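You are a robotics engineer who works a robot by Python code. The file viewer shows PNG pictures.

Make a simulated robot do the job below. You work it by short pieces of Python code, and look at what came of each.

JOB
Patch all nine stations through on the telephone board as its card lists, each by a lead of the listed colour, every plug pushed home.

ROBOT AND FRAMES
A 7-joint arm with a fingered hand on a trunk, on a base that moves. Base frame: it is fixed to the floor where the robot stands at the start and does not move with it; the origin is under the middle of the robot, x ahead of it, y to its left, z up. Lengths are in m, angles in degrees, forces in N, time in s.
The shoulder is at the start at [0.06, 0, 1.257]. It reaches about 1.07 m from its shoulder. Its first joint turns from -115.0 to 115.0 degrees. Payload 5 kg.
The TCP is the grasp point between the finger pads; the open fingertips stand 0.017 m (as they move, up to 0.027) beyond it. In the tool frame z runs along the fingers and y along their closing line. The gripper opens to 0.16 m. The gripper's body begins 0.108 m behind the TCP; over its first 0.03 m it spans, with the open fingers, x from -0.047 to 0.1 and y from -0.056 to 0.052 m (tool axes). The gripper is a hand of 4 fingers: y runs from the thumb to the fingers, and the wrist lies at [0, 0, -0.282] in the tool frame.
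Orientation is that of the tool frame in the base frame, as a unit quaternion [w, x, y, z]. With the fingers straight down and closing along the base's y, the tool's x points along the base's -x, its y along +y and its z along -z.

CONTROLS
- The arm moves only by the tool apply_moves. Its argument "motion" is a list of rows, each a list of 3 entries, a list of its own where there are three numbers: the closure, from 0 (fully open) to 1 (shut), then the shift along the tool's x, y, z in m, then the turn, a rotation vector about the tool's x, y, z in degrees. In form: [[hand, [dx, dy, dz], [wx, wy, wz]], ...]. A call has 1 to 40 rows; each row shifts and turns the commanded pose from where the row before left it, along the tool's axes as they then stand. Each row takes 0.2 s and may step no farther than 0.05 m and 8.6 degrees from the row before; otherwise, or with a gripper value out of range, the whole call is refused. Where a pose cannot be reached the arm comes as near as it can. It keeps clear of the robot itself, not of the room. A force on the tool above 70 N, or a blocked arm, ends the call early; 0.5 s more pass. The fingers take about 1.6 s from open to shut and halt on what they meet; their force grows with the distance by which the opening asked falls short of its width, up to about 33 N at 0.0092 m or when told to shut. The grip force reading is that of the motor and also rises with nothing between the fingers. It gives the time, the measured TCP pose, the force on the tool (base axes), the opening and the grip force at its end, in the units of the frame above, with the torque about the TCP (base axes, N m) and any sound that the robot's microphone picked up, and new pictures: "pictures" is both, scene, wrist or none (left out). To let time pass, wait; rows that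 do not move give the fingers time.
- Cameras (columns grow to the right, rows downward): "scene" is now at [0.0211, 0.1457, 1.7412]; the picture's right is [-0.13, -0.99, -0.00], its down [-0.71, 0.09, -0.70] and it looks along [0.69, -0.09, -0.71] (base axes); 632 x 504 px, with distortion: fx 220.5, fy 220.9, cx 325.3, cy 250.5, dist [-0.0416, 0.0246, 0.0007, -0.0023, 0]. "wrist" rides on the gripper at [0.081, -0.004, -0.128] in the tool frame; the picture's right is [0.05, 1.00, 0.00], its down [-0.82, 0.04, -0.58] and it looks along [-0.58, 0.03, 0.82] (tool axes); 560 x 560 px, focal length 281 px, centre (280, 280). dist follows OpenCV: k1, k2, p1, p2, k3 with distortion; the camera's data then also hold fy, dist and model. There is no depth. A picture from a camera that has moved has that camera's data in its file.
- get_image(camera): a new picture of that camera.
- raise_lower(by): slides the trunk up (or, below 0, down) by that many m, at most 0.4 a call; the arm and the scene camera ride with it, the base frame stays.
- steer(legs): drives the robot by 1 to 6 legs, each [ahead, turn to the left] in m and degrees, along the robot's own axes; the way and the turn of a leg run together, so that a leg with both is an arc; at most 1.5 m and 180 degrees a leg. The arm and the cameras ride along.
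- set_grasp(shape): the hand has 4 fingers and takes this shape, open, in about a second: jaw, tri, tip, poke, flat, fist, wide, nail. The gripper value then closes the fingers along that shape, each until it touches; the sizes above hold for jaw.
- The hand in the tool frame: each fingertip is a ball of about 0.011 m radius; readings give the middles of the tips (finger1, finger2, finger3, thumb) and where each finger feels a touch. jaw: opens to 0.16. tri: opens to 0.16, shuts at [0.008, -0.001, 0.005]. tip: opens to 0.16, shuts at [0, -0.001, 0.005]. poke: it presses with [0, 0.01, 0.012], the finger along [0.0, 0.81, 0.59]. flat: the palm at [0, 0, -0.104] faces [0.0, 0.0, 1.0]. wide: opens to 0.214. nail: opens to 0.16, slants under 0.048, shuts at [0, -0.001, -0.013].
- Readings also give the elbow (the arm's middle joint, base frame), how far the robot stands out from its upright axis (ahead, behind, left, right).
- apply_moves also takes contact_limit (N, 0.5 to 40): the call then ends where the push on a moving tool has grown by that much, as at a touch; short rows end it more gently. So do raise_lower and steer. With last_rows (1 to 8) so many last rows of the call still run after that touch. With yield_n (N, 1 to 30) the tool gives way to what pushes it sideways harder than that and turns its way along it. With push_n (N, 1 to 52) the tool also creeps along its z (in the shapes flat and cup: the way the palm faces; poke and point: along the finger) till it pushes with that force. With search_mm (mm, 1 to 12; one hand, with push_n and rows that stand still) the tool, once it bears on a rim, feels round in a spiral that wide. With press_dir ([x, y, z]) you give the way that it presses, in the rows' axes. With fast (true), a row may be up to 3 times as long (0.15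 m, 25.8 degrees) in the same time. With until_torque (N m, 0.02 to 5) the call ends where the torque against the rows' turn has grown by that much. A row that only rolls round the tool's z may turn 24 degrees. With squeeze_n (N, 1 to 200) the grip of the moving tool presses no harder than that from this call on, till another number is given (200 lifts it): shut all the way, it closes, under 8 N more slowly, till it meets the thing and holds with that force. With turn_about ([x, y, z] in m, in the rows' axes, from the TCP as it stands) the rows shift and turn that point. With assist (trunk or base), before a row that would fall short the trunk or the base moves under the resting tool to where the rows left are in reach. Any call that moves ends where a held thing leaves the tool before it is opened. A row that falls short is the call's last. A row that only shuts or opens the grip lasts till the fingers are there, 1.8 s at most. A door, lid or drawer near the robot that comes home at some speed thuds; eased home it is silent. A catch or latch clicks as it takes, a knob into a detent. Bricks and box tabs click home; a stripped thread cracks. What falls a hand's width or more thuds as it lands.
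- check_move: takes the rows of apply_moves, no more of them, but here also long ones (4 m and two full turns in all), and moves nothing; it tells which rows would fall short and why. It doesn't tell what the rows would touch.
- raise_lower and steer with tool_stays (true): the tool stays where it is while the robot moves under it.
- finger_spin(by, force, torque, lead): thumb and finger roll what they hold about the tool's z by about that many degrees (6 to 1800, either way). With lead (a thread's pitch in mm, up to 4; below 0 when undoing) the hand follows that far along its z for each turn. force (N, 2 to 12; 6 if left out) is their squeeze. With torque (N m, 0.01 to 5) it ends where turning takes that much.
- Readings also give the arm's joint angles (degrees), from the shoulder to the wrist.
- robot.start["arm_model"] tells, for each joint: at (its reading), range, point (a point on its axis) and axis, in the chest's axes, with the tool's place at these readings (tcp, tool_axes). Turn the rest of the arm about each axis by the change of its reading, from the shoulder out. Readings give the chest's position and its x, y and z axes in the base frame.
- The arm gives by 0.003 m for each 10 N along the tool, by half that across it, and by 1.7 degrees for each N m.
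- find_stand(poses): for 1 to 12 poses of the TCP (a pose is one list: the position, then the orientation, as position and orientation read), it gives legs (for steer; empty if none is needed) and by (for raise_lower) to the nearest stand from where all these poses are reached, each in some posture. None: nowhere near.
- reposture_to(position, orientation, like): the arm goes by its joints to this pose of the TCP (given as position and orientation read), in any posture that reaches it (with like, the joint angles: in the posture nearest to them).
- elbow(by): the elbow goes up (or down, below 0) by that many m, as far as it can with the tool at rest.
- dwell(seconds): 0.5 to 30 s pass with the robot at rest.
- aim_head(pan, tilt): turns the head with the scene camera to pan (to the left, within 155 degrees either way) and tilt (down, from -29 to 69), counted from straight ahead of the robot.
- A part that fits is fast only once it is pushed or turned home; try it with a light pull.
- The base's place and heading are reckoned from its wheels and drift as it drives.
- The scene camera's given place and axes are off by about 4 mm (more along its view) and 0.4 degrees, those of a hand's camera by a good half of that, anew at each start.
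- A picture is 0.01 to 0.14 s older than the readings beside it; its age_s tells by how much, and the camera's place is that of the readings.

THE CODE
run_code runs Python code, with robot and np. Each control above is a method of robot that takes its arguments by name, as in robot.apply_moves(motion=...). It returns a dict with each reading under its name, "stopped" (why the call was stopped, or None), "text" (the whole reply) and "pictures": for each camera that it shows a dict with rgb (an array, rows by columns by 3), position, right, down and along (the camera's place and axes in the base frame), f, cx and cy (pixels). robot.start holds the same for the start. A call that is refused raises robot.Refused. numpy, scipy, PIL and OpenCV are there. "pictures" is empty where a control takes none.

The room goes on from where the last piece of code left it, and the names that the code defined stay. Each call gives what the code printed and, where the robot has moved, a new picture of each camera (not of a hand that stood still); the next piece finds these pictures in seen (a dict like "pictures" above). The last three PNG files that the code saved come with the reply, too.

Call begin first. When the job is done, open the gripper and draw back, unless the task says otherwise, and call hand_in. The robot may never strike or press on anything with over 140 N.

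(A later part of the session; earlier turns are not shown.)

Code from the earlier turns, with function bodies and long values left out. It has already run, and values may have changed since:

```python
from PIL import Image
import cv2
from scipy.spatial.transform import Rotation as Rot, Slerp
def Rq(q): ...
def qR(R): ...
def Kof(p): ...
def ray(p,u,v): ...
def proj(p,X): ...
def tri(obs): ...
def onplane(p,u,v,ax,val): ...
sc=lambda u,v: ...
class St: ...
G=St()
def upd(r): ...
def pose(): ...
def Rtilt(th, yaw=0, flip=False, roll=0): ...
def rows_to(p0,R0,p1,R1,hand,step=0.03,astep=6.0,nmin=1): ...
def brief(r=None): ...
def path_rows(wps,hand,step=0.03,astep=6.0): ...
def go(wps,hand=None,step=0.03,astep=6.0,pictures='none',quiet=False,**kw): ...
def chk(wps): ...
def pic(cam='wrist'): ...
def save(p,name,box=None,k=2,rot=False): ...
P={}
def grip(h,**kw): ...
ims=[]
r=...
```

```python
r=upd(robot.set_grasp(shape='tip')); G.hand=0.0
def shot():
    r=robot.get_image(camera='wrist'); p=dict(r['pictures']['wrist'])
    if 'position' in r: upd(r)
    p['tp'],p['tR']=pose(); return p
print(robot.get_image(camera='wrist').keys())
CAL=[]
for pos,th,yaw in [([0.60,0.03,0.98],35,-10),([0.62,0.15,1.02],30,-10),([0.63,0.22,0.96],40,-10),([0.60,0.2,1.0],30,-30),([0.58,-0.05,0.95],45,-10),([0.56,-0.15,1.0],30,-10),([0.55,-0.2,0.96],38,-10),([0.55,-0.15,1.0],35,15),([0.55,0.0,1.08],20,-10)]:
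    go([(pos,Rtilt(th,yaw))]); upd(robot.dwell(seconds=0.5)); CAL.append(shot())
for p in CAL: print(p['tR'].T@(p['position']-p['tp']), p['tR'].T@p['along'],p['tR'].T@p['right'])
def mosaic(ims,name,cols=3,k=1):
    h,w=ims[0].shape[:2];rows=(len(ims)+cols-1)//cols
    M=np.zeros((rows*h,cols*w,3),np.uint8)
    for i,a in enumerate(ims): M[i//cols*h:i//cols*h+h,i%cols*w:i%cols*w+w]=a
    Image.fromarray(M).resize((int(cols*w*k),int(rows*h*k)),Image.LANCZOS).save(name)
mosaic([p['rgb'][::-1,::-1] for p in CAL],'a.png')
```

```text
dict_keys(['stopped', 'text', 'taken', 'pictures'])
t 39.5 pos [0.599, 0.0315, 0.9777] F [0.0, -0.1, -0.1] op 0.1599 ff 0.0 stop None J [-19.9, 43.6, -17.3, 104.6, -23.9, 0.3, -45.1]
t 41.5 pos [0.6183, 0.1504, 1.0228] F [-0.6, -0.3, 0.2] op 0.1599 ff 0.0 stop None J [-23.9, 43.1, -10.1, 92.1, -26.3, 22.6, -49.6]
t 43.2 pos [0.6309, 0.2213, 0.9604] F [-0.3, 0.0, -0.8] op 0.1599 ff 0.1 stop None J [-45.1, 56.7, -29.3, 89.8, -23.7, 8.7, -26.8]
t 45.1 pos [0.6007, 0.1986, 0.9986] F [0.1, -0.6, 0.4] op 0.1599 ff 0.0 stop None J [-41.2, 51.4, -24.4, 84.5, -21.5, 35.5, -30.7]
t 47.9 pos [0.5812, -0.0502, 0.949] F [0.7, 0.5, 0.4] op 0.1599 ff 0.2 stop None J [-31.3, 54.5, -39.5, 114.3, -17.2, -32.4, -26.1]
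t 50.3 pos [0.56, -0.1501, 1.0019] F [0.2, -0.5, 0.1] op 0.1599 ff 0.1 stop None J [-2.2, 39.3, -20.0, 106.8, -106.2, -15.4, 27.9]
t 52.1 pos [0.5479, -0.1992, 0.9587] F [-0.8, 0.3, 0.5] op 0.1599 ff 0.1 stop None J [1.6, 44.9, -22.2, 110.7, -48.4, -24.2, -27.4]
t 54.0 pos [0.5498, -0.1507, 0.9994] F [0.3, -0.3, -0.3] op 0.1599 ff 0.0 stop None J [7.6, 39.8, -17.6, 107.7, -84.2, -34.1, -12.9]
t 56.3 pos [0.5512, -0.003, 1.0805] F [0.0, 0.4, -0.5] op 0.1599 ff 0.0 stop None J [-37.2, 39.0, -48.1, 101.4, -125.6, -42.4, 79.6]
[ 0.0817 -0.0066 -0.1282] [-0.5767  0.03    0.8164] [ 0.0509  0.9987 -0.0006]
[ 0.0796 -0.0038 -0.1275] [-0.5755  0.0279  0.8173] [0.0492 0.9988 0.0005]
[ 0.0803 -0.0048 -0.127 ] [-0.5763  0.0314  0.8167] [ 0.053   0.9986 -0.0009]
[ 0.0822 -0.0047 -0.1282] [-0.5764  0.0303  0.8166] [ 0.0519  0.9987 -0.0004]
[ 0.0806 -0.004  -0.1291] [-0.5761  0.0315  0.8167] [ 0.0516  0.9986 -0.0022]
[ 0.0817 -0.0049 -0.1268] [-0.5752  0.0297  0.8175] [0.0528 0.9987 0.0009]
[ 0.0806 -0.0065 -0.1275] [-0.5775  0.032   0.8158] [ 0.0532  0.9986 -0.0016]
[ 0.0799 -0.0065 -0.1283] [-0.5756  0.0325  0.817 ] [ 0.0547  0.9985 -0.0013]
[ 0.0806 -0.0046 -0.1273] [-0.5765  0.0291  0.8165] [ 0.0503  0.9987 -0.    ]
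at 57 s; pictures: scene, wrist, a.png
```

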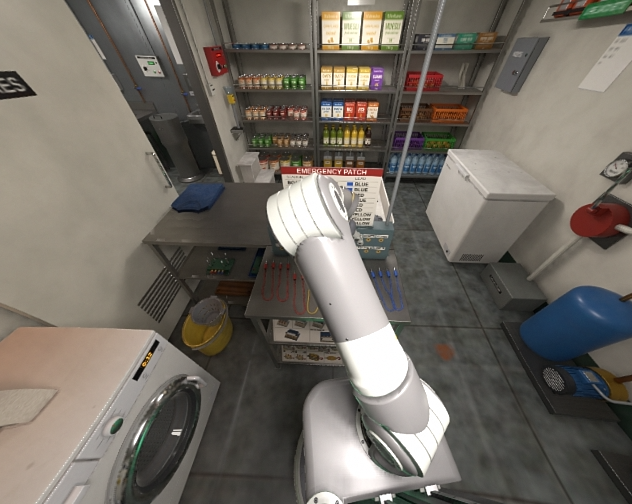

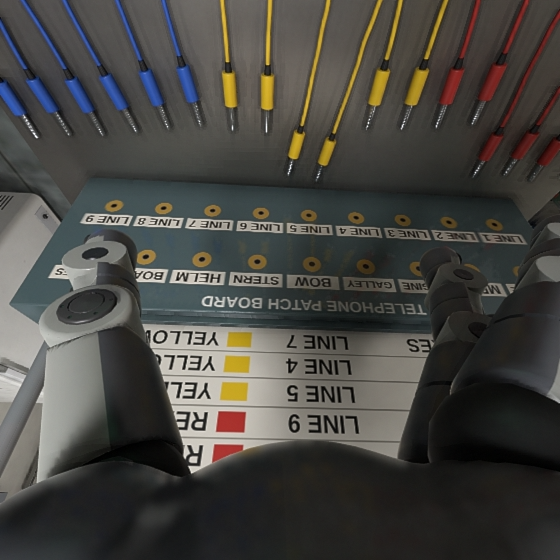

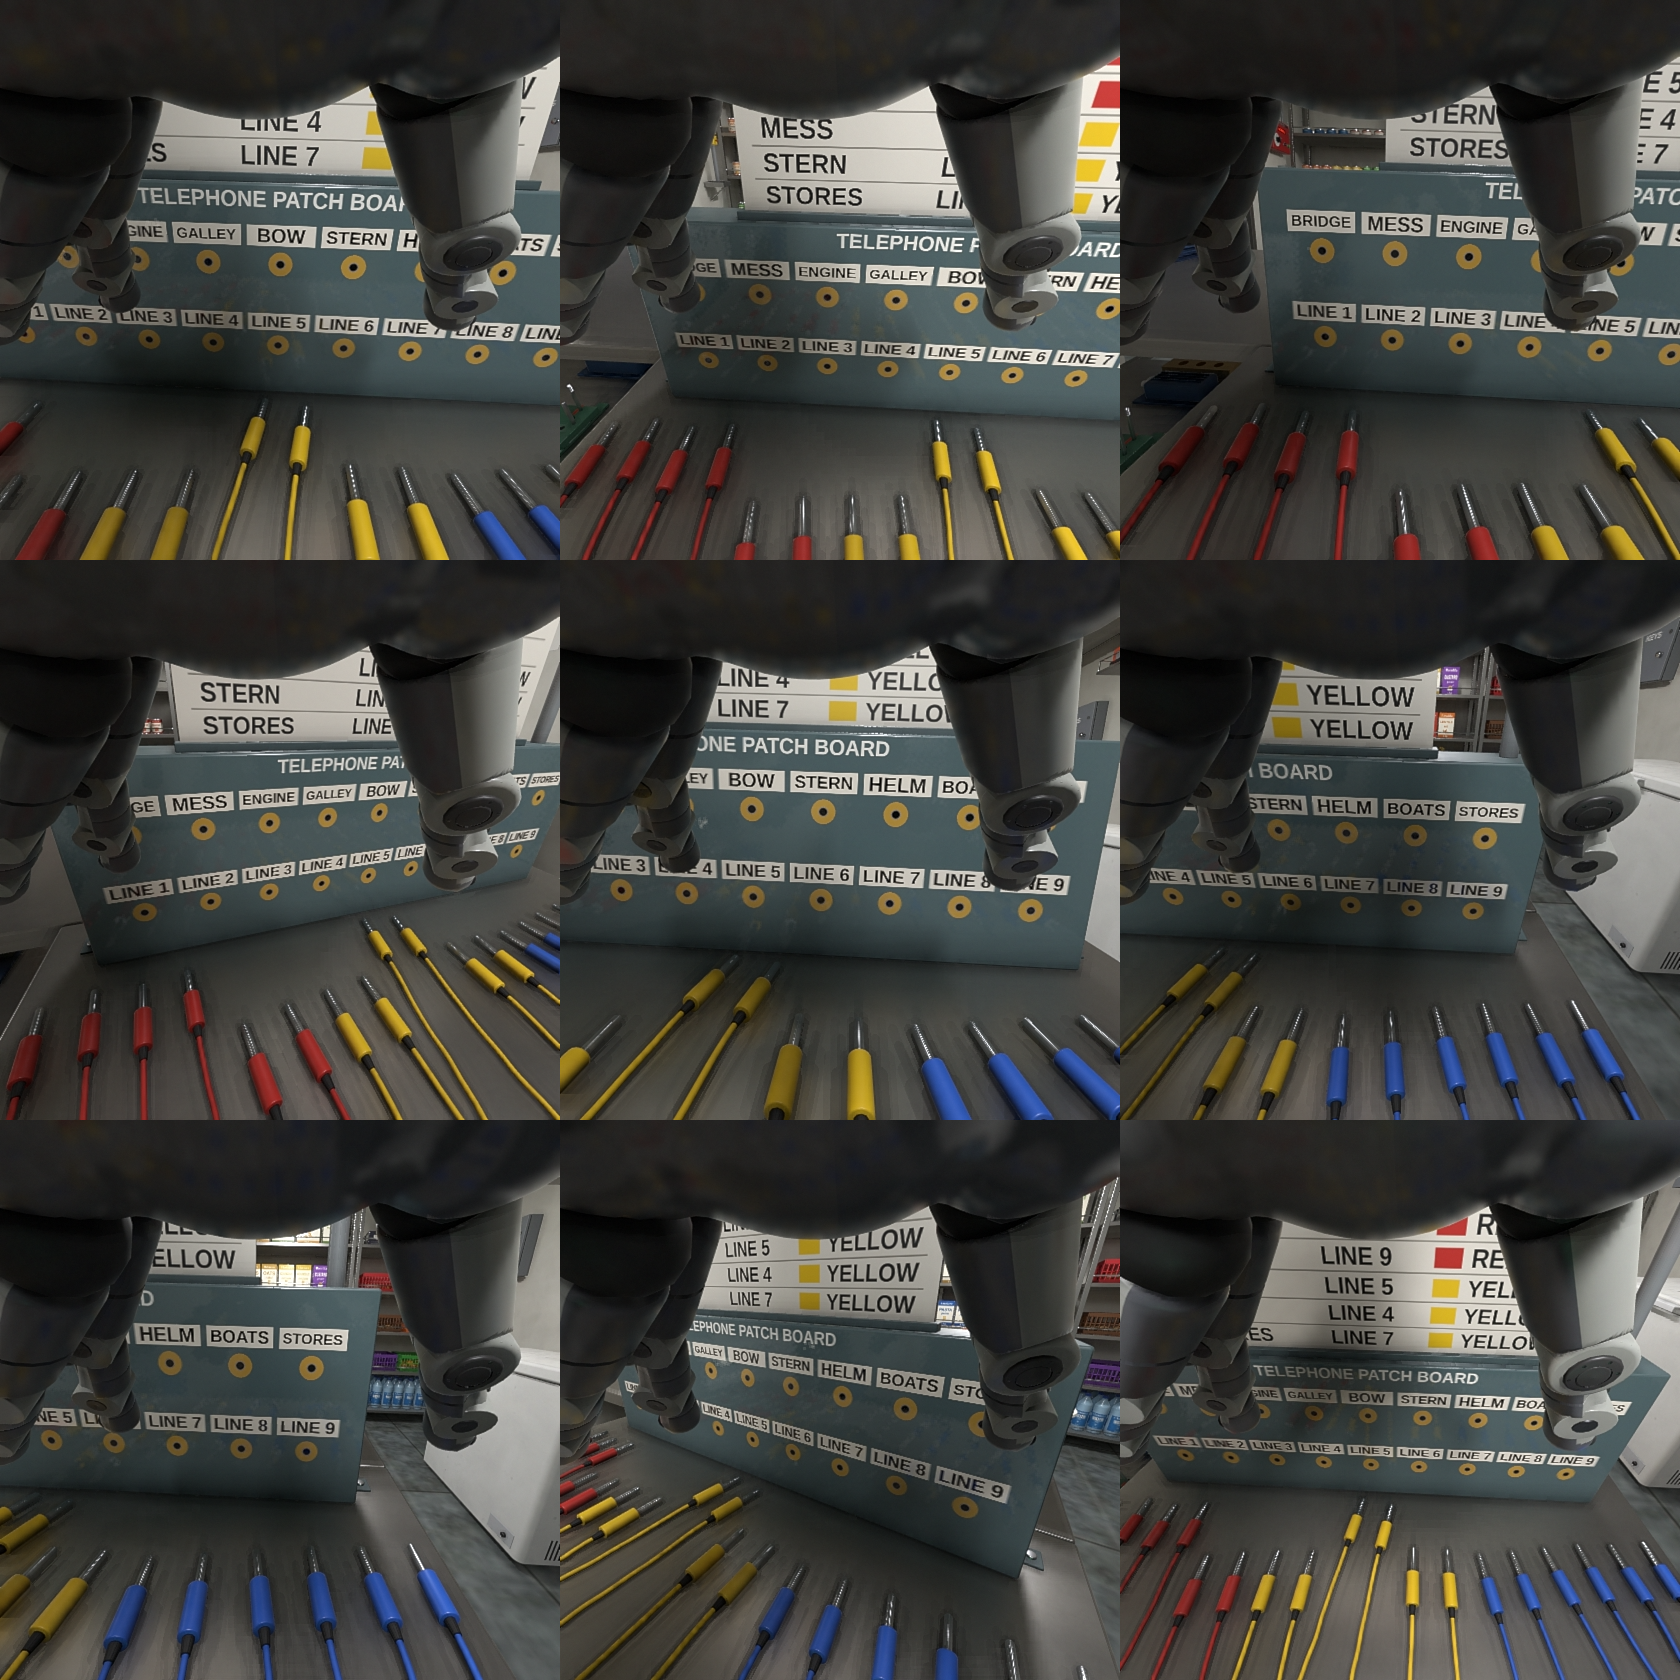

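```python
from scipy.optimize import least_squares
from scipy import ndimage as ndi
def rings(p):
    a=p['rgb'].astype(float)
    sco=(a[...,0]-a[...,2])/(a.sum(2)+20)   # yellowness against teal
    m=(sco>0.08)&(a[...,1]>a[...,2]+8)&(a[...,0]>45)&(a[...,1]>0.55*a[...,0])
    lab,n=ndi.label(m);out=[]
    for i,sl in enumerate(ndi.find_objects(lab)):
        mm=lab[sl]==i+1
        if mm.sum()<50 or mm.sum()>4000: continue
        f=ndi.binary_fill_holes(mm);hole=f&~mm
        if hole.sum()<0.04*f.sum() or hole.sum()>0.35*f.sum(): continue
        cs,_=cv2.findContours(f.astype(np.uint8),cv2.RETR_EXTERNAL,cv2.CHAIN_APPROX_NONE)
        if len(cs[0])<8: continue
        (ex,ey),(A,B),ang=cv2.fitEllipse(cs[0])
        if abs(np.pi*(A+1)*(B+1)/4/f.sum()-1)>0.10: continue
        yy,xx=np.nonzero(f);hy,hx=np.nonzero(hole)
        if np.hypot(xx.mean()-hx.mean(),yy.mean()-hy.mean())>1.3: continue
        if sl[0].start==0 or sl[1].start==0 or sl[0].stop==560 or sl[1].stop==560: continue
        out.append([xx.mean()+sl[1].start,yy.mean()+sl[0].start,max(A,B)+1,2*np.sqrt(hole.sum()/f.sum())/2])
    return np.array(out).reshape(-1,4)
# initial guess from two pictures
a1=tri([(P['card'],560-1044/2-.5,560-986/2-.5),(P['mid'],560-1045/2-.5,560-597/2-.5)]);print(a1)
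a2=tri([(P['card'],560-299/2-.5,560-940/2-.5),(P['mid'],560-299/2-.5,560-565/2-.5)]);print(a2)
a3=tri([(P['card'],560-299/2-.5,560-1082/2-.5),(P['mid'],560-305/2-.5,560-711/2-.5)]);print(a3)
for p in CAL: p['rings']=rings(p); print(len(p['rings']),end=' ')
```

```text
(array([ 0.6554, -0.2444,  0.9639]), array([0.0006, 0.0006]))
(array([0.7258, 0.1446, 0.9627]), array([0.0006, 0.0006]))
(array([0.7251, 0.1445, 0.8786]), array([0.0002, 0.0002]))
12 10 8 9 11 10 8 9 12
at 57 s; pictures: none, as the robot has not moved
```

```python
def Rz(d): return Rot.from_euler('z',d,degrees=True).as_matrix()
# board frame: X into the board, Y left, origin at face, column 5, base z
bp=np.array([0.702,0.0149,-10.3,0.066,0.8786,0.9632])
def jack_b(b,row,col): return np.array([0,(5-col)*b[3],b[4+row]])   # row 0 bottom, 1 top
def jack_w(b,row,col): return np.array([b[0],b[1],0])+Rz(b[2])@jack_b(b,row,col)
IDS=[(r_,c) for r_ in (0,1) for c in range(1,10)]
def camR(p): return np.stack([p['right'],p['down'],p['along']],1)
def corr(p,e):
    R=camR(p);q=dict(p);q['position']=np.array(p['position'])+R@e[:3]
    R2=R@Rot.from_rotvec(e[3:6]).as_matrix();q['right'],q['down'],q['along']=R2.T
    if len(e)>6: q['f']=p['f']*(1+e[6])
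    return q
def pj(p,X):
    C=(np.atleast_2d(X)-p['position'])@camR(p)
    return np.stack([p['cx']+p['f']*C[:,0]/C[:,2],p['cy']+p['f']*C[:,1]/C[:,2]],1)
def match(p,b,tol=12,q=None):
    uv=pj(q or p,[jack_w(b,*i) for i in IDS]);out=[]
    for g in p['rings']:
        d=np.linalg.norm(uv-g[:2],axis=1);j=d.argmin()
        if d[j]<tol: out.append((IDS[j],g[:2]))
    return out
for k in ('card','mid'): P[k]=dict(P[k]);P[k]['rings']=rings(P[k])
ALL=CAL+[P['card'],P['mid']]
MM=[match(p,bp) for p in ALL];print([len(m) for m in MM])
def res(x):
    b=x[:6];e=x[6:13];out=[]
    for i,(p,m) in enumerate(zip(ALL,MM)):
        n=x[13+6*i:19+6*i]
        q=corr(corr(p,e),n)
        out.append(((pj(q,[jack_w(b,*j) for j,_ in m])-np.array([u for _,u in m]))/0.25).ravel())
        out.append(n/np.array([.0007]*3+[.002]*3))
    out.append(e/np.array([.003]*3+[.005]*3+[.01]))
    return np.concatenate(out)
x0=np.concatenate([bp,np.zeros(7+6*len(ALL))])
sol=least_squares(res,x0,x_scale=1e-3);x=sol.x
print('board',x[:6],'cam',x[6:13],'rms',np.sqrt(np.mean(sol.fun**2)))
print(np.sqrt(np.diag(np.linalg.inv(sol.jac.T@sol.jac)))[:13])
print(x[13:].reshape(-1,6)*1000)
bp=x[:6].copy();ECAM=x[6:13].copy()
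print([ (g[2],g[3]) for g in CAL[4]['rings']])
```

```text
[12, 10, 8, 9, 11, 10, 8, 9, 12, 13, 14]
board [ 0.7034  0.018  -9.912   0.0661  0.8794  0.9646] cam [ 0.0023  0.0007 -0.001  -0.0037  0.0035  0.0008  0.0001] rms 0.44787688919392193
[0.0011 0.0013 0.0969 0.0001 0.0016 0.0016 0.0015 0.0014 0.0017 0.0016 0.0017 0.0008 0.0045]
[[ 0.7849  0.6457  0.0838 -1.1946  1.0667 -0.7279]
 [-0.6284  0.0826  0.0157 -0.3441  0.3479  0.2343]
 [-0.5483 -0.3282  0.28    0.5182 -0.9676  0.6307]
 [ 0.1011  0.0422 -0.0947 -0.423   1.2233 -0.4288]
 [-0.8495 -0.7008 -0.3055  0.6397 -1.7174  0.3282]
 [ 0.1741  0.3154  0.1631 -0.8077  0.6082 -0.0492]
 [-0.106   0.1718  0.3249 -0.5313 -0.1179 -0.0903]
 [ 0.1356 -0.1658 -0.2453 -0.6191 -0.2277  2.0912]
 [ 0.0534 -0.3043 -0.0608  1.4673  0.1366 -1.0597]
 [ 0.9654  0.3607 -0.1339 -0.0242  0.8121 -1.1256]
 [ 0.0426 -0.0801 -0.083   0.7213 -0.5964  0.3293]]
[(np.float64(25.82248878479004), np.float64(0.2675509560808615)), (np.float64(24.928050994873047), np.float64(0.27982097184870447)), (np.float64(24.315216064453125), np.float64(0.3049106779729928)), (np.float64(24.17787742614746), np.float64(0.274173016222606)), (np.float64(24.274551391601562), np.float64(0.2753713563286057)), (np.float64(24.922256469726562), np.float64(0.2773500981126146)), (np.float64(24.770389556884766), np.float64(0.2773500981126146)), (np.float64(26.856748580932617), np.float64(0.27896417632583537)), (np.float64(26.44185447692871), np.float64(0.2791894841516)), (np.float64(26.044023513793945), np.float64(0.268560526390761)), (np.float64(25.983257293701172), np.float64(0.2710523708715754))]
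at 57 s; pictures: none, as the robot has not moved
```

```python
BY=bp[2];BO=np.array([bp[0],bp[1],0]);RB=Rz(BY)
def B2W(X): return BO+np.array(X,float)@RB.T
def W2B(X): return (np.array(X,float)-BO)@RB
def RT(th,yaw=0,roll=0,flip=False): return Rtilt(th,BY+yaw,flip,roll)
def cshot():
    p=shot(); return corr(p,ECAM)
r=upd(robot.raise_lower(by=-0.12,tool_stays=True)); brief()
TOP=[]
for Y,X in [(0.0,-0.2),(0.22,-0.2),(-0.22,-0.2),(-0.2,-0.13),(0.0,-0.13),(0.22,-0.13)]:
    go([(B2W([X,Y,1.02]),RT(-10 if X<-0.15 else 0))]); TOP.append(cshot())
mosaic([p['rgb'][::-1,::-1] for p in TOP],'a.png')
```

```text
t 59.2 pos [0.55, -0.0019, 1.0815] F [-0.6, 1.1, 0.3] op 0.1599 ff 0.0 stop None J [-42.5, 31.6, -56.3, 94.7, -132.0, -57.6, 92.7]
t 60.9 pos [0.5066, 0.0506, 1.0197] F [-0.8, 0.5, 0.3] op 0.1599 ff 0.1 stop None J [-28.9, 45.6, -43.1, 74.1, -120.0, -98.5, 115.6]
t 62.9 pos [0.5456, 0.2704, 1.0202] F [-0.5, -0.2, 0.5] op 0.1599 ff 0.0 stop None J [-33.0, 58.9, -33.7, 43.4, -110.6, -113.9, 147.9]
t 66.3 pos [0.4652, -0.1605, 1.017] F [-0.3, 0.1, 0.2] op 0.1599 ff 0.0 stop None J [-13.9, 44.4, -48.5, 79.8, -121.7, -95.3, 92.4]
t 67.4 pos [0.5408, -0.1588, 1.022] F [-1.1, -0.2, 0.2] op 0.1599 ff 0.0 stop None J [-12.1, 47.1, -46.4, 72.5, -120.5, -88.2, 92.0]
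t 69.3 pos [0.5741, 0.0411, 1.0177] F [-0.1, 0.2, -0.4] op 0.1599 ff 0.1 stop None J [-28.0, 49.2, -45.4, 68.7, -120.2, -89.3, 111.2]
t 71.3 pos [0.6157, 0.2557, 1.0203] F [0.2, 0.0, -0.6] op 0.1599 ff 0.1 stop None J [-30.0, 64.1, -37.5, 33.1, -112.5, -107.6, 145.0]
at 71 s; pictures: scene, wrist, a.png
```

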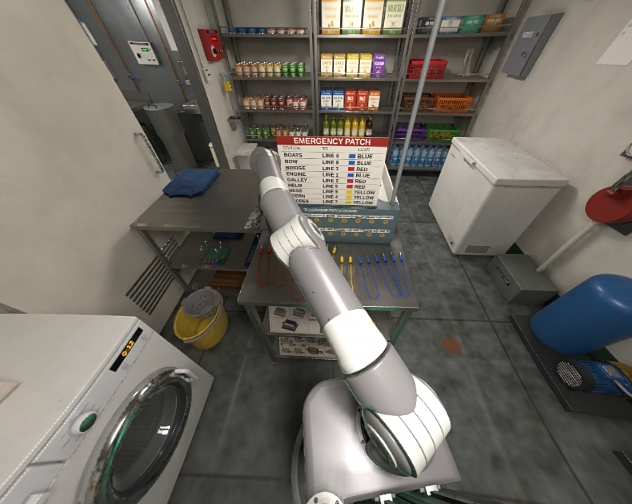

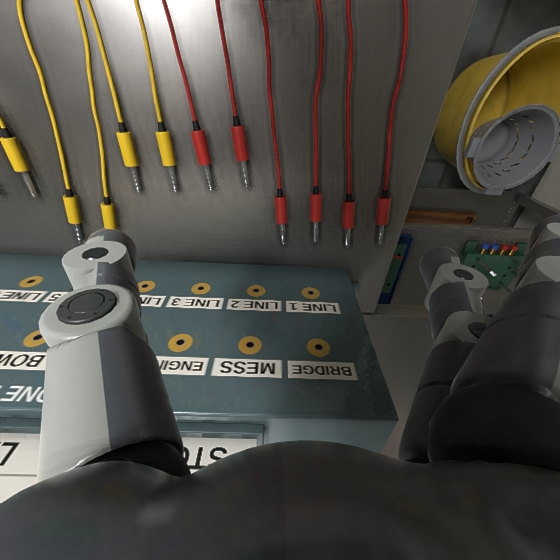

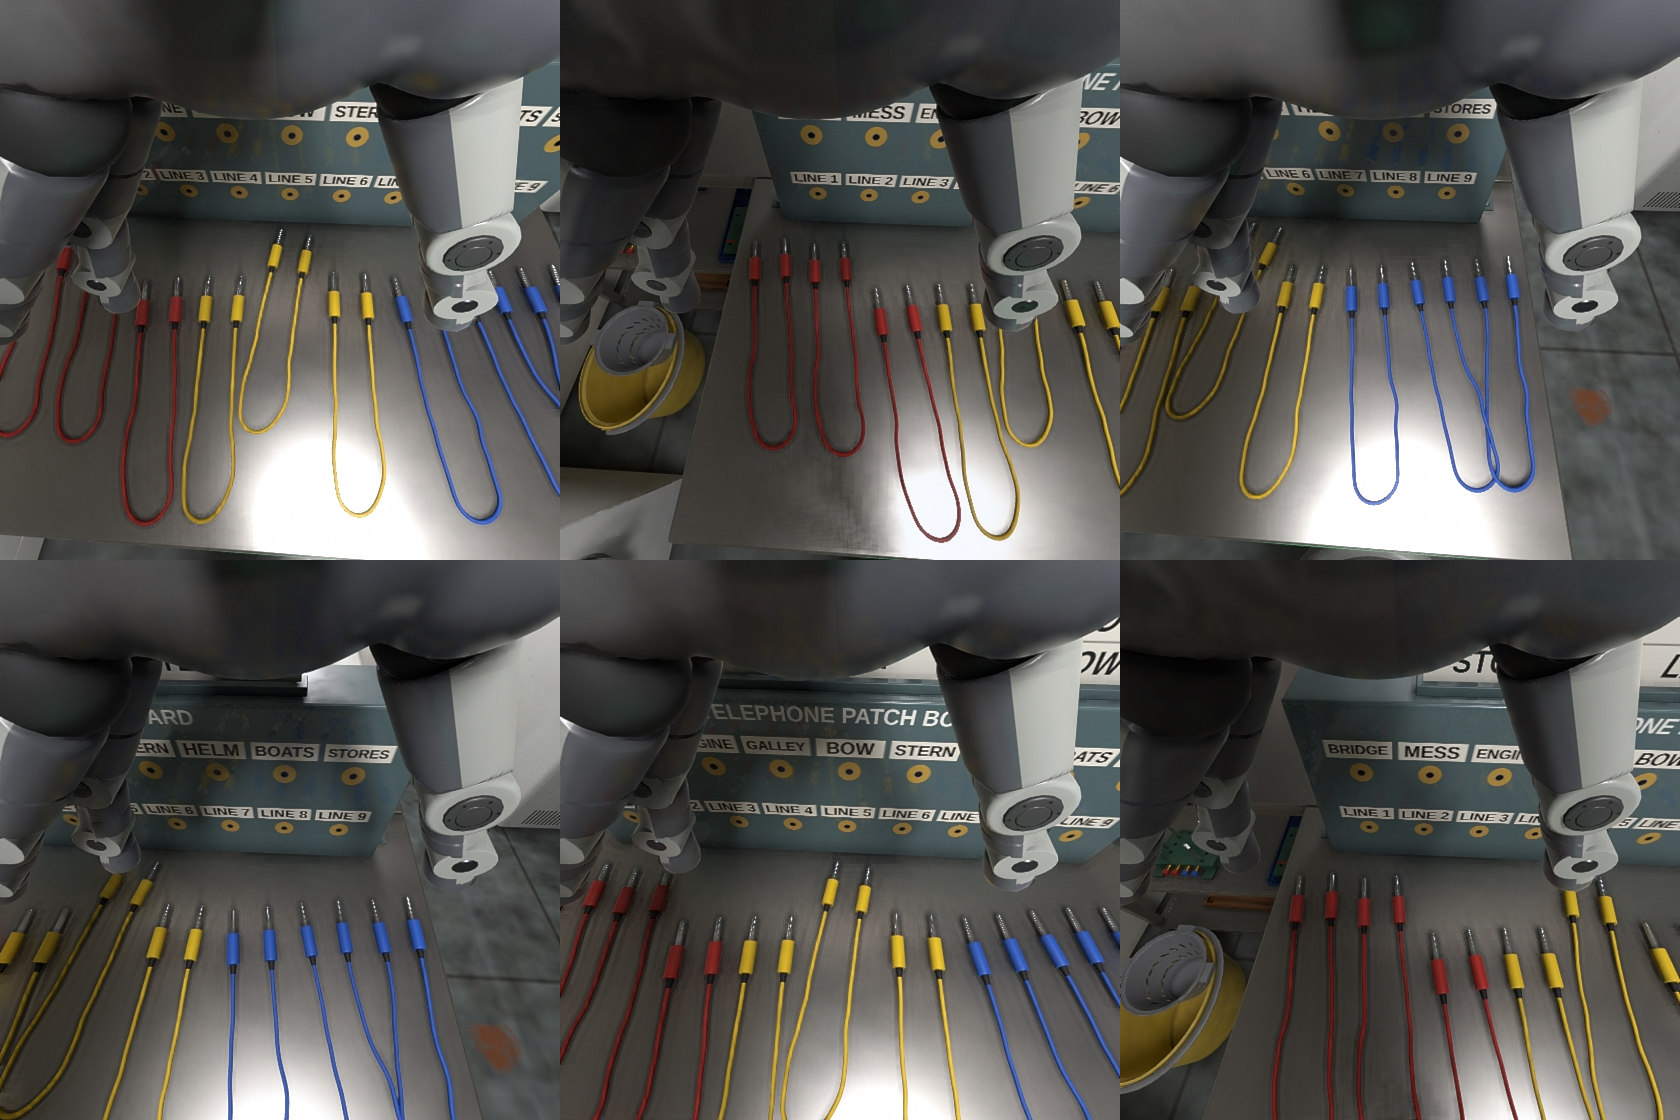

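```python
def refine(p,sp=.001,sr=.002):
    # p already corrected for mount; refine its pose on the jack rings
    p=dict(p);p['rings']=rings(p);m=match(p,bp,tol=8)
    p['nm']=len(m);p['dn']=np.zeros(6)
    if len(m)==0: return p
    X=[jack_w(bp,*j) for j,_ in m];U=np.array([u for _,u in m])
    f=lambda n:np.concatenate([((pj(corr(p,n),X)-U)/0.25).ravel(),n/np.array([sp]*3+[sr]*3)])
    n=least_squares(f,np.zeros(6),x_scale=1e-3,loss='soft_l1').x
    q=corr(p,n);q['dn']=n;return q
def cmask(a,c):
    a=a.astype(float);R_,G_,B_=a[...,0],a[...,1],a[...,2]
    if c=='R': return (R_>1.7*G_)&(R_>1.7*B_)&(R_>40)
    if c=='Y': return (R_>2.0*B_)&(G_>1.6*B_)&(G_>0.6*R_)&(R_>50)
    if c=='B': return (B_>1.7*R_)&(B_>1.3*G_)&(B_>45)
def ortho(p,z,X0=-0.42,X1=0.02,Y0=-0.45,Y1=0.45,res=0.0005):
    xs=np.arange(X1,X0,-res);ys=np.arange(Y1,Y0,-res)
    XX,YY=np.meshgrid(xs,ys,indexing='ij')
    W=B2W(np.stack([XX.ravel(),YY.ravel(),np.full(XX.size,z)],1))
    uv=pj(p,W).astype(np.float32)
    return cv2.remap(p['rgb'],uv[:,0].reshape(XX.shape),uv[:,1].reshape(XX.shape),cv2.INTER_CUBIC)
TOPr=[refine(p) for p in TOP];CALr=[refine(corr(p,ECAM)) for p in CAL]
for p in TOPr: print(p['nm'],p['dn']*1000)
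def blobs(p,c,k=7):
    m=cmask(p['rgb'],c).astype(np.uint8);m=cv2.morphologyEx(m,cv2.MORPH_OPEN,cv2.getStructuringElement(cv2.MORPH_ELLIPSE,(k,k)))
    n,lab,st,ce=cv2.connectedComponentsWithStats(m)
    return [ce[i] for i in range(1,n) if st[i,4]>120 and st[i,0]>0 and st[i,1]>0 and st[i,0]+st[i,2]<560 and st[i,1]+st[i,3]<560]
for c in 'RYB':
    obs=[(p,*u,W2B(onplane(p,*u,2,0.832))) for p in TOPr+CALr for u in blobs(p,c)]
    obs=[o for o in obs if -0.25<o[3][0]<-0.04]
    cl=[]
    for o in obs:
        for k in cl:
            if np.linalg.norm(k[0][3]-o[3])<0.014: k.append(o);break
        else: cl.append([o])
    for k in sorted(cl,key=lambda k:-k[0][3][1]):
        if len(k)>3:
            X,e=tri([o[:3] for o in k]);print(c,len(k),W2B(X),e.max().round(4))
```

```text
7 [-0.1289 -0.3088 -0.0174  0.0715 -0.1271  0.5246]
5 [ 0.283  -0.2954  0.6326  0.0992  0.0769 -0.6489]
7 [-0.9198  0.5084  0.6476 -1.2345  0.5498  1.5713]
8 [-0.9107 -0.5058  0.0858  0.4424 -0.3828  0.3582]
8 [ 0.3047  1.323  -0.4495 -1.4585  0.6355 -0.8881]
6 [ 0.8794 -0.3279  0.3262 -0.5143 -0.1906 -0.9736]
R 5 [-0.0881  0.3449  0.8288] 0.0007
R 7 [-0.0808  0.3053  0.8275] 0.0006
R 7 [-0.0876  0.2649  0.8277] 0.0006
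R 8 [-0.0828  0.224   0.828 ] 0.0007
R 6 [-0.1526  0.1777  0.8271] 0.0006
R 6 [-0.1465  0.1369  0.8276] 0.0007
Y 8 [-0.1435  0.0999  0.8273] 0.0019
Y 9 [-0.1408  0.0596  0.828 ] 0.0006
Y 12 [-0.0634  0.0172  0.8283] 0.0012
Y 12 [-0.0703 -0.0234  0.8281] 0.001
Y 10 [-0.1293 -0.0615  0.8275] 0.0006
Y 9 [-0.1292 -0.1026  0.8275] 0.0006
B 8 [-0.1319 -0.1478  0.8271] 0.0006
B 7 [-0.126  -0.1883  0.8272] 0.0007
B 6 [-0.1195 -0.2316  0.8276] 0.0006
B 7 [-0.1145 -0.2713  0.8285] 0.0016
B 6 [-0.1113 -0.3136  0.8272] 0.0006
B 4 [-0.1062 -0.3528  0.8279] 0.0003
at 71 s; pictures: none, as the robot has not moved
```

```python
ZP=0.8275
def grid(img,X1,Y1,res,step=0.05):
    img=np.ascontiguousarray(img);h,w=img.shape[:2]
    for X in np.arange(np.floor(X1/step)*step,X1-h*res,-step):
        v=int(round((X1-X)/res));cv2.line(img,(0,v),(12,v),(255,255,255),1);cv2.putText(img,'%d'%round(X*1000),(14,v+4),0,0.4,(0,255,0),1)
        for Y in np.arange(np.floor(Y1/step)*step,Y1-w*res,-step):
            u=int(round((Y1-Y)/res));cv2.drawMarker(img,(u,v),(0,255,0),cv2.MARKER_CROSS,5,1)
    for Y in np.arange(np.floor(Y1/step)*step,Y1-w*res,-step):
        u=int(round((Y1-Y)/res));cv2.putText(img,'%d'%round(Y*1000),(u-12,12),0,0.4,(0,255,0),1)
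    return img
o=[ortho(p,ZP,X0=-0.48) for p in TOPr[:3]]
M=o[0].copy();M[:,:660]=o[1][:,:660];M[:,1150:]=o[2][:,1150:]
Image.fromarray(grid(M,0.02,0.45,0.0005)).save('a.png')
z=ortho(TOPr[4],ZP,X0=-0.2,X1=-0.02,Y0=-0.12,Y1=0.08,res=0.0002)
Image.fromarray(grid(z,-0.02,0.08,0.0002,0.01)).save('b.png')
```

```text
at 71 s; pictures: a.png, b.png
```

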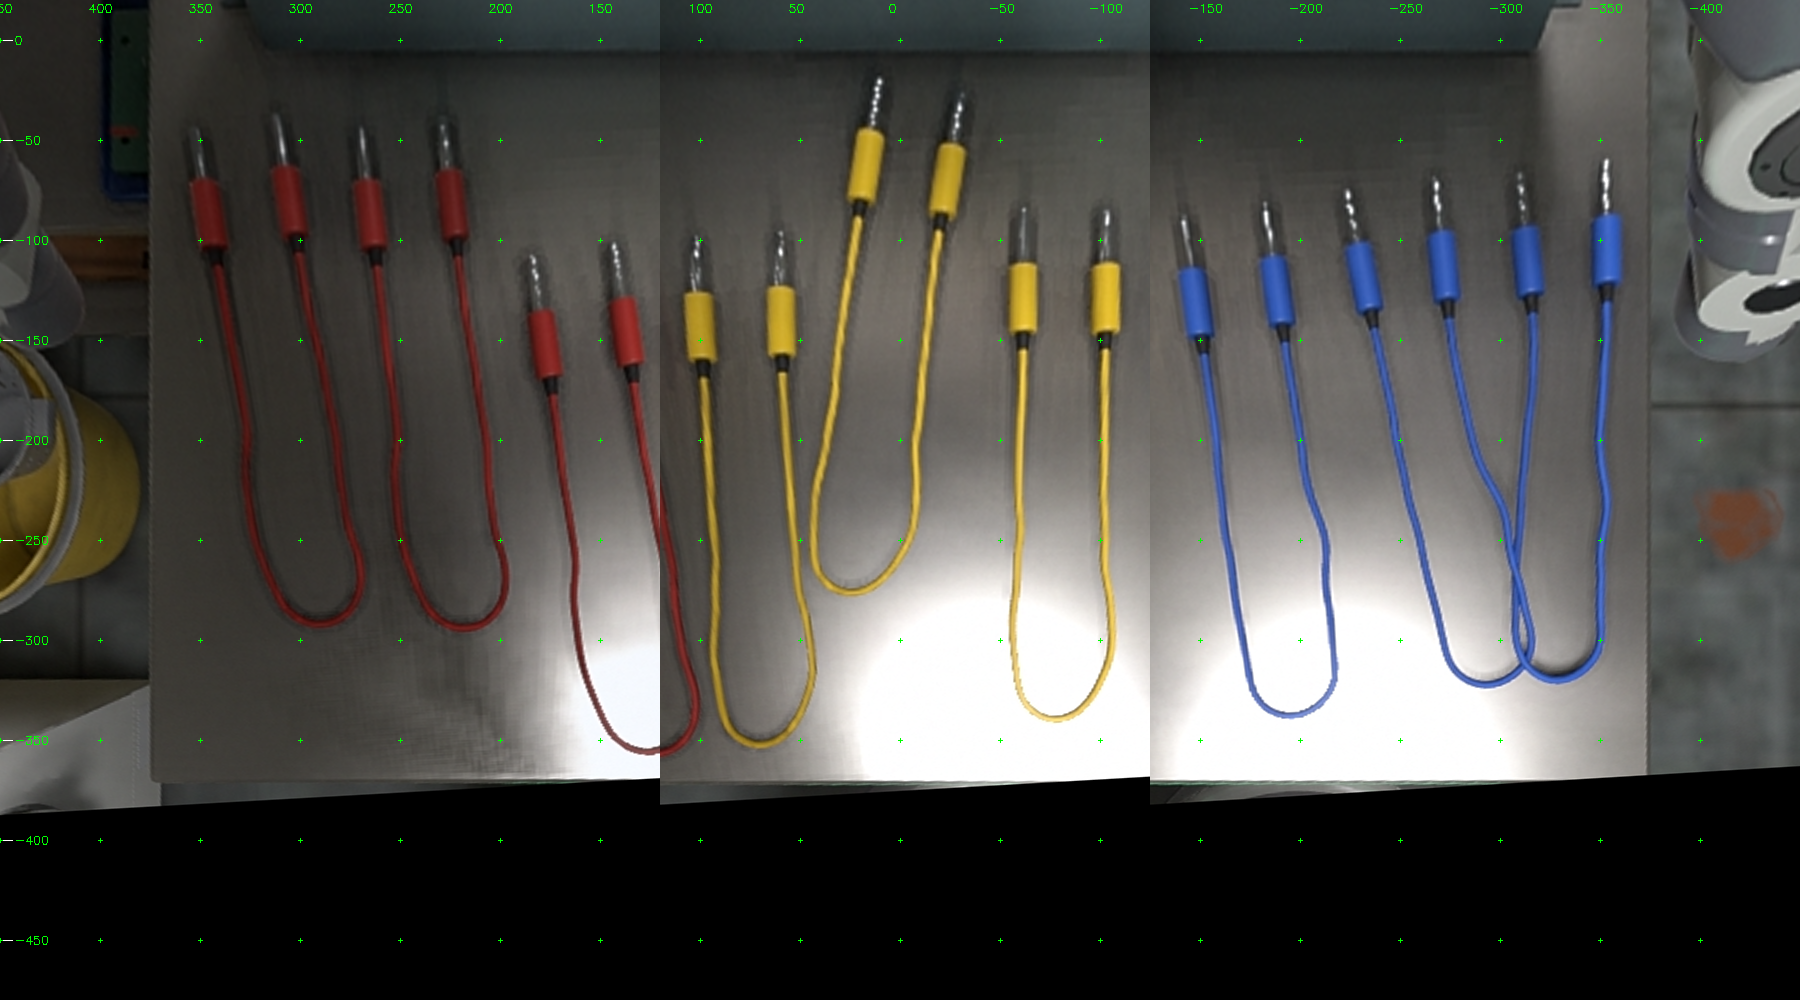

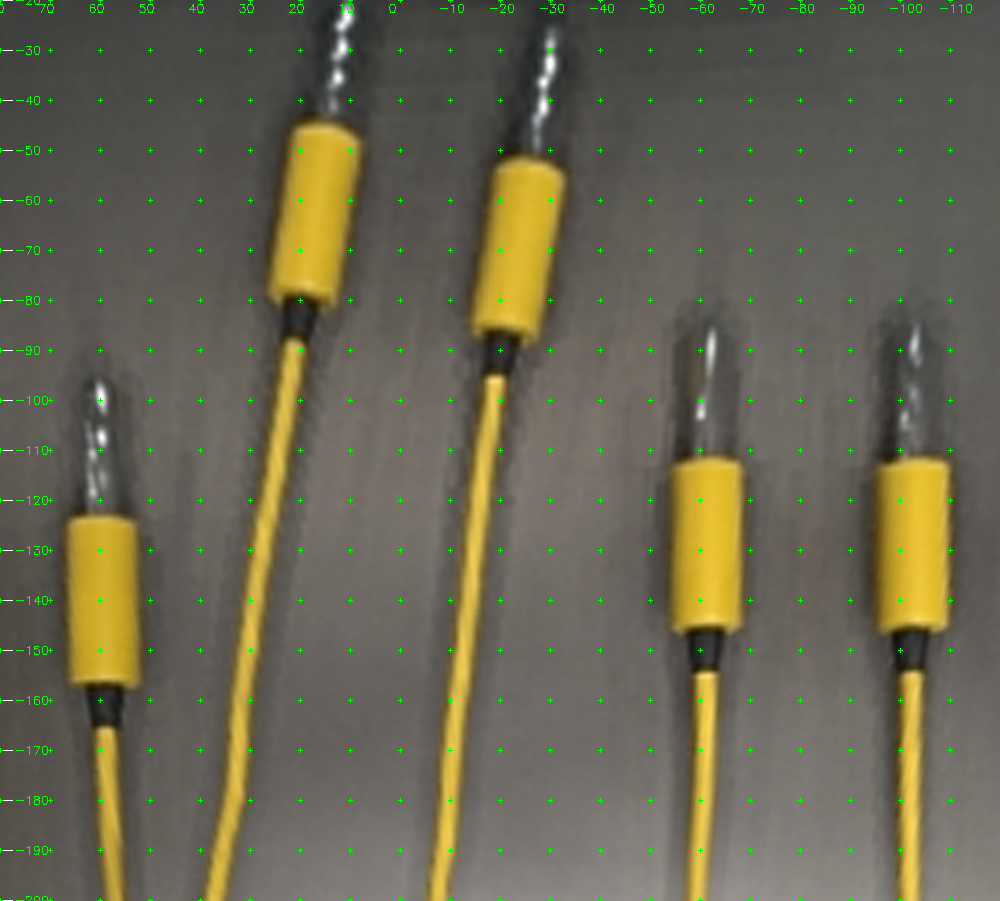

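```python
go([(B2W([-0.14,0.0,1.1]),RT(40))])
r=grip(0.875);r=grip(0.875);print(r['opening'],r['fingertips'])
p=cshot()
# nominal camera in the tool frame (mean of readings) + fitted correction
allp=CAL+[shot() for _ in range(1)]
cp=np.mean([q['tR'].T@(q['position']-q['tp']) for q in allp],0)
cR=Rot.from_matrix([q['tR'].T@camR(q) for q in allp]).mean().as_matrix()
CT=corr(dict(position=cp,right=cR[:,0],down=cR[:,1],along=cR[:,2],f=281.4,cx=280.,cy=280.),ECAM)
print(CT)
def toolplane(rgb,x,res=0.0002,Y=0.1,Z0=-0.07,Z1=0.03):
    ys=np.arange(Y,-Y,-res);zs=np.arange(Z0,Z1,res);ZZ,YY=np.meshgrid(zs,ys,indexing='ij')
    uv=pj(CT,np.stack([np.full(ZZ.size,x),YY.ravel(),ZZ.ravel()],1)).astype(np.float32)
    im=cv2.remap(rgb,uv[:,0].reshape(ZZ.shape),uv[:,1].reshape(ZZ.shape),cv2.INTER_CUBIC)
    im=(255*(im/255.)**0.65).astype(np.uint8)
    for y in np.arange(-Y,Y,0.01):
        for z in np.arange(Z0,Z1,0.01): cv2.drawMarker(im,(int(round((Y-y)/res)),int(round((z-Z0)/res))),(0,255,0),cv2.MARKER_CROSS,5,1)
        cv2.putText(im,'%d'%round(y*1000),(int((Y-y)/res)-10,12),0,0.4,(255,0,0),1)
    for z in np.arange(Z0,Z1,0.01): cv2.putText(im,'%d'%round(z*1000),(2,int((z-Z0)/res)+4),0,0.4,(255,0,0),1)
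    return im
a=toolplane(p['rgb'],0.0)
for t in (r['fingertips'][1],r['fingertips'][3]): cv2.circle(a,(int((0.1-t[1])/.0002),int((t[2]+.07)/.0002)),55,(255,0,0),1)
Image.fromarray(np.vstack([a,toolplane(p['rgb'],0.011)])).resize((1400,1400),Image.LANCZOS).save('a.png')
```

```text
t 73.4 pos [0.5678, 0.0398, 1.0986] F [0.0, -0.2, -0.2] op 0.1599 ff 0.2 stop None J [-58.8, 26.6, -62.6, 109.0, -136.6, -24.6, 82.7]
0.0206 [[0.0304, 0.1246, -0.0155], [0.0002, 0.0196, 0.0055], [-0.0305, 0.1252, -0.0141], [0.0004, -0.0225, 0.0036]]
{'position': array([ 0.0811, -0.0028, -0.1291]), 'right': array([ 0.0532,  0.9986, -0.0039]), 'down': array([-0.8135,  0.0411, -0.5802]), 'along': array([-0.5792,  0.0341,  0.8145]), 'f': np.float64(281.4173785232903), 'cx': 280.0, 'cy': 280.0}
at 77 s; pictures: scene, wrist, a.png
```

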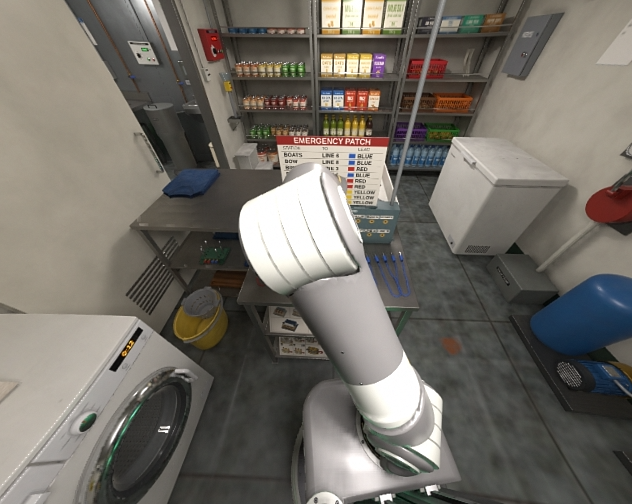

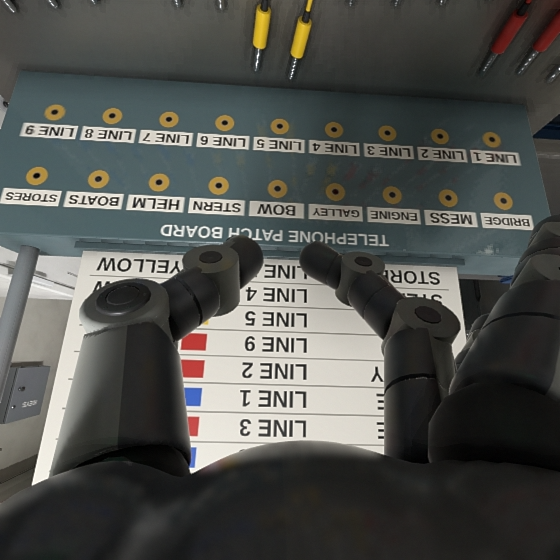

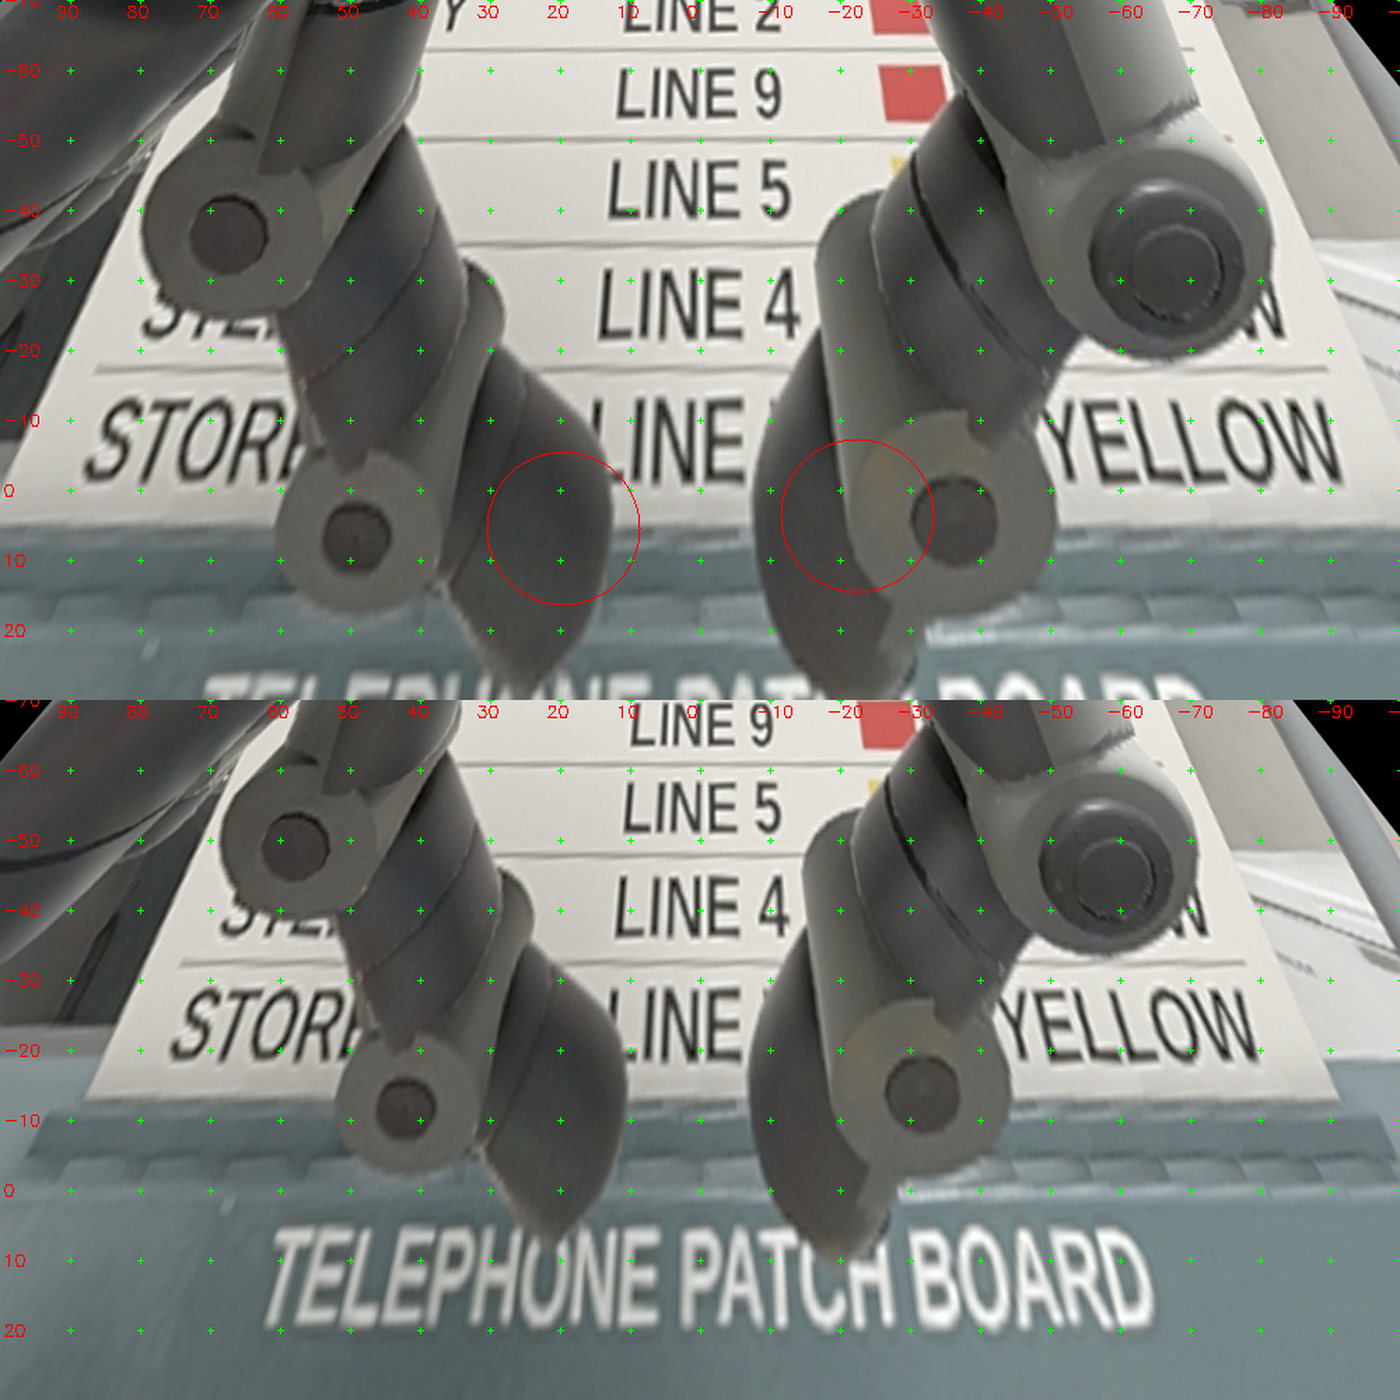

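```python
go([(B2W([-0.14,0.0,0.98]),RT(30))])
r=upd(robot.raise_lower(by=-0.15,tool_stays=True)); brief()
print(Rtilt(30,0,False,5))
go([(B2W([-0.085,0.018,0.90]),RT(30,-7,5))])
print(G.r['text'])
p=refine(cshot());print(p['nm'],p['dn']*1000)
save(p,'a.png',k=2,rot=True)
```

```text
t 78.5 pos [0.5636, 0.0438, 0.9795] F [-0.9, -0.9, 0.3] op 0.0206 ff 0.1 stop None J [-45.1, 36.0, -48.6, 106.7, -127.7, -27.2, 78.0]
t 81.2 pos [0.5641, 0.0436, 0.9802] F [-0.3, 0.5, -0.5] op 0.0206 ff 0.0 stop None J [-55.0, 28.2, -62.9, 97.7, -137.6, -47.2, 96.0]
[[-0.866   0.      0.5   ]
 [ 0.0436  0.9962  0.0755]
 [-0.4981  0.0872 -0.8627]]
t 82.4 pos [0.6219, 0.0488, 0.8991] F [0.3, -1.1, 1.1] op 0.0206 ff 0.0 stop None J [-44.2, 40.0, -54.1, 91.9, -126.5, -42.5, 96.5]
clock: 82.4
position: [0.6219, 0.0488, 0.8991]
orientation: [0.261, 0.155, 0.953, 0.003]
force: [0.3, -1.1, 1.1]
moment: [0.01, -0.01, 0.06]
opening: 0.0206
finger_force: 0.0
shape: tip
fingertips: [[0.0304, 0.1246, -0.0155], [0.0002, 0.0196, 0.0055], [-0.0302, 0.1233, -0.015], [0.0004, -0.0225, 0.0036]]
joint angles: [-44.2, 40.0, -54.1, 91.9, -126.5, -42.5, 96.5]
elbow: [0.1191, 0.1651, 1.2708]
joints allow a turn about the tool's z of: [80.0, -290.0]
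trunk travel left (down, up): [-0.596, 0.394]
robot x, y, heading: [-0.1554, -0.0029, 0.1]
stands out: [0.845, 0.302, 0.345, 0.345]
chest position: [-0.1527, 0.0005, 0.9894]
chest axes: [[1.0, 0.0028, 0.0003], [-0.0028, 1.0, 0.0], [-0.0003, 0.0, 1.0]]
head pan, tilt: [-7.6, 45.4]
5 [-0.2866 -1.9795  1.4726  1.2449 -1.1411 -0.7878]
at 82 s; pictures: scene, wrist, a.png
```

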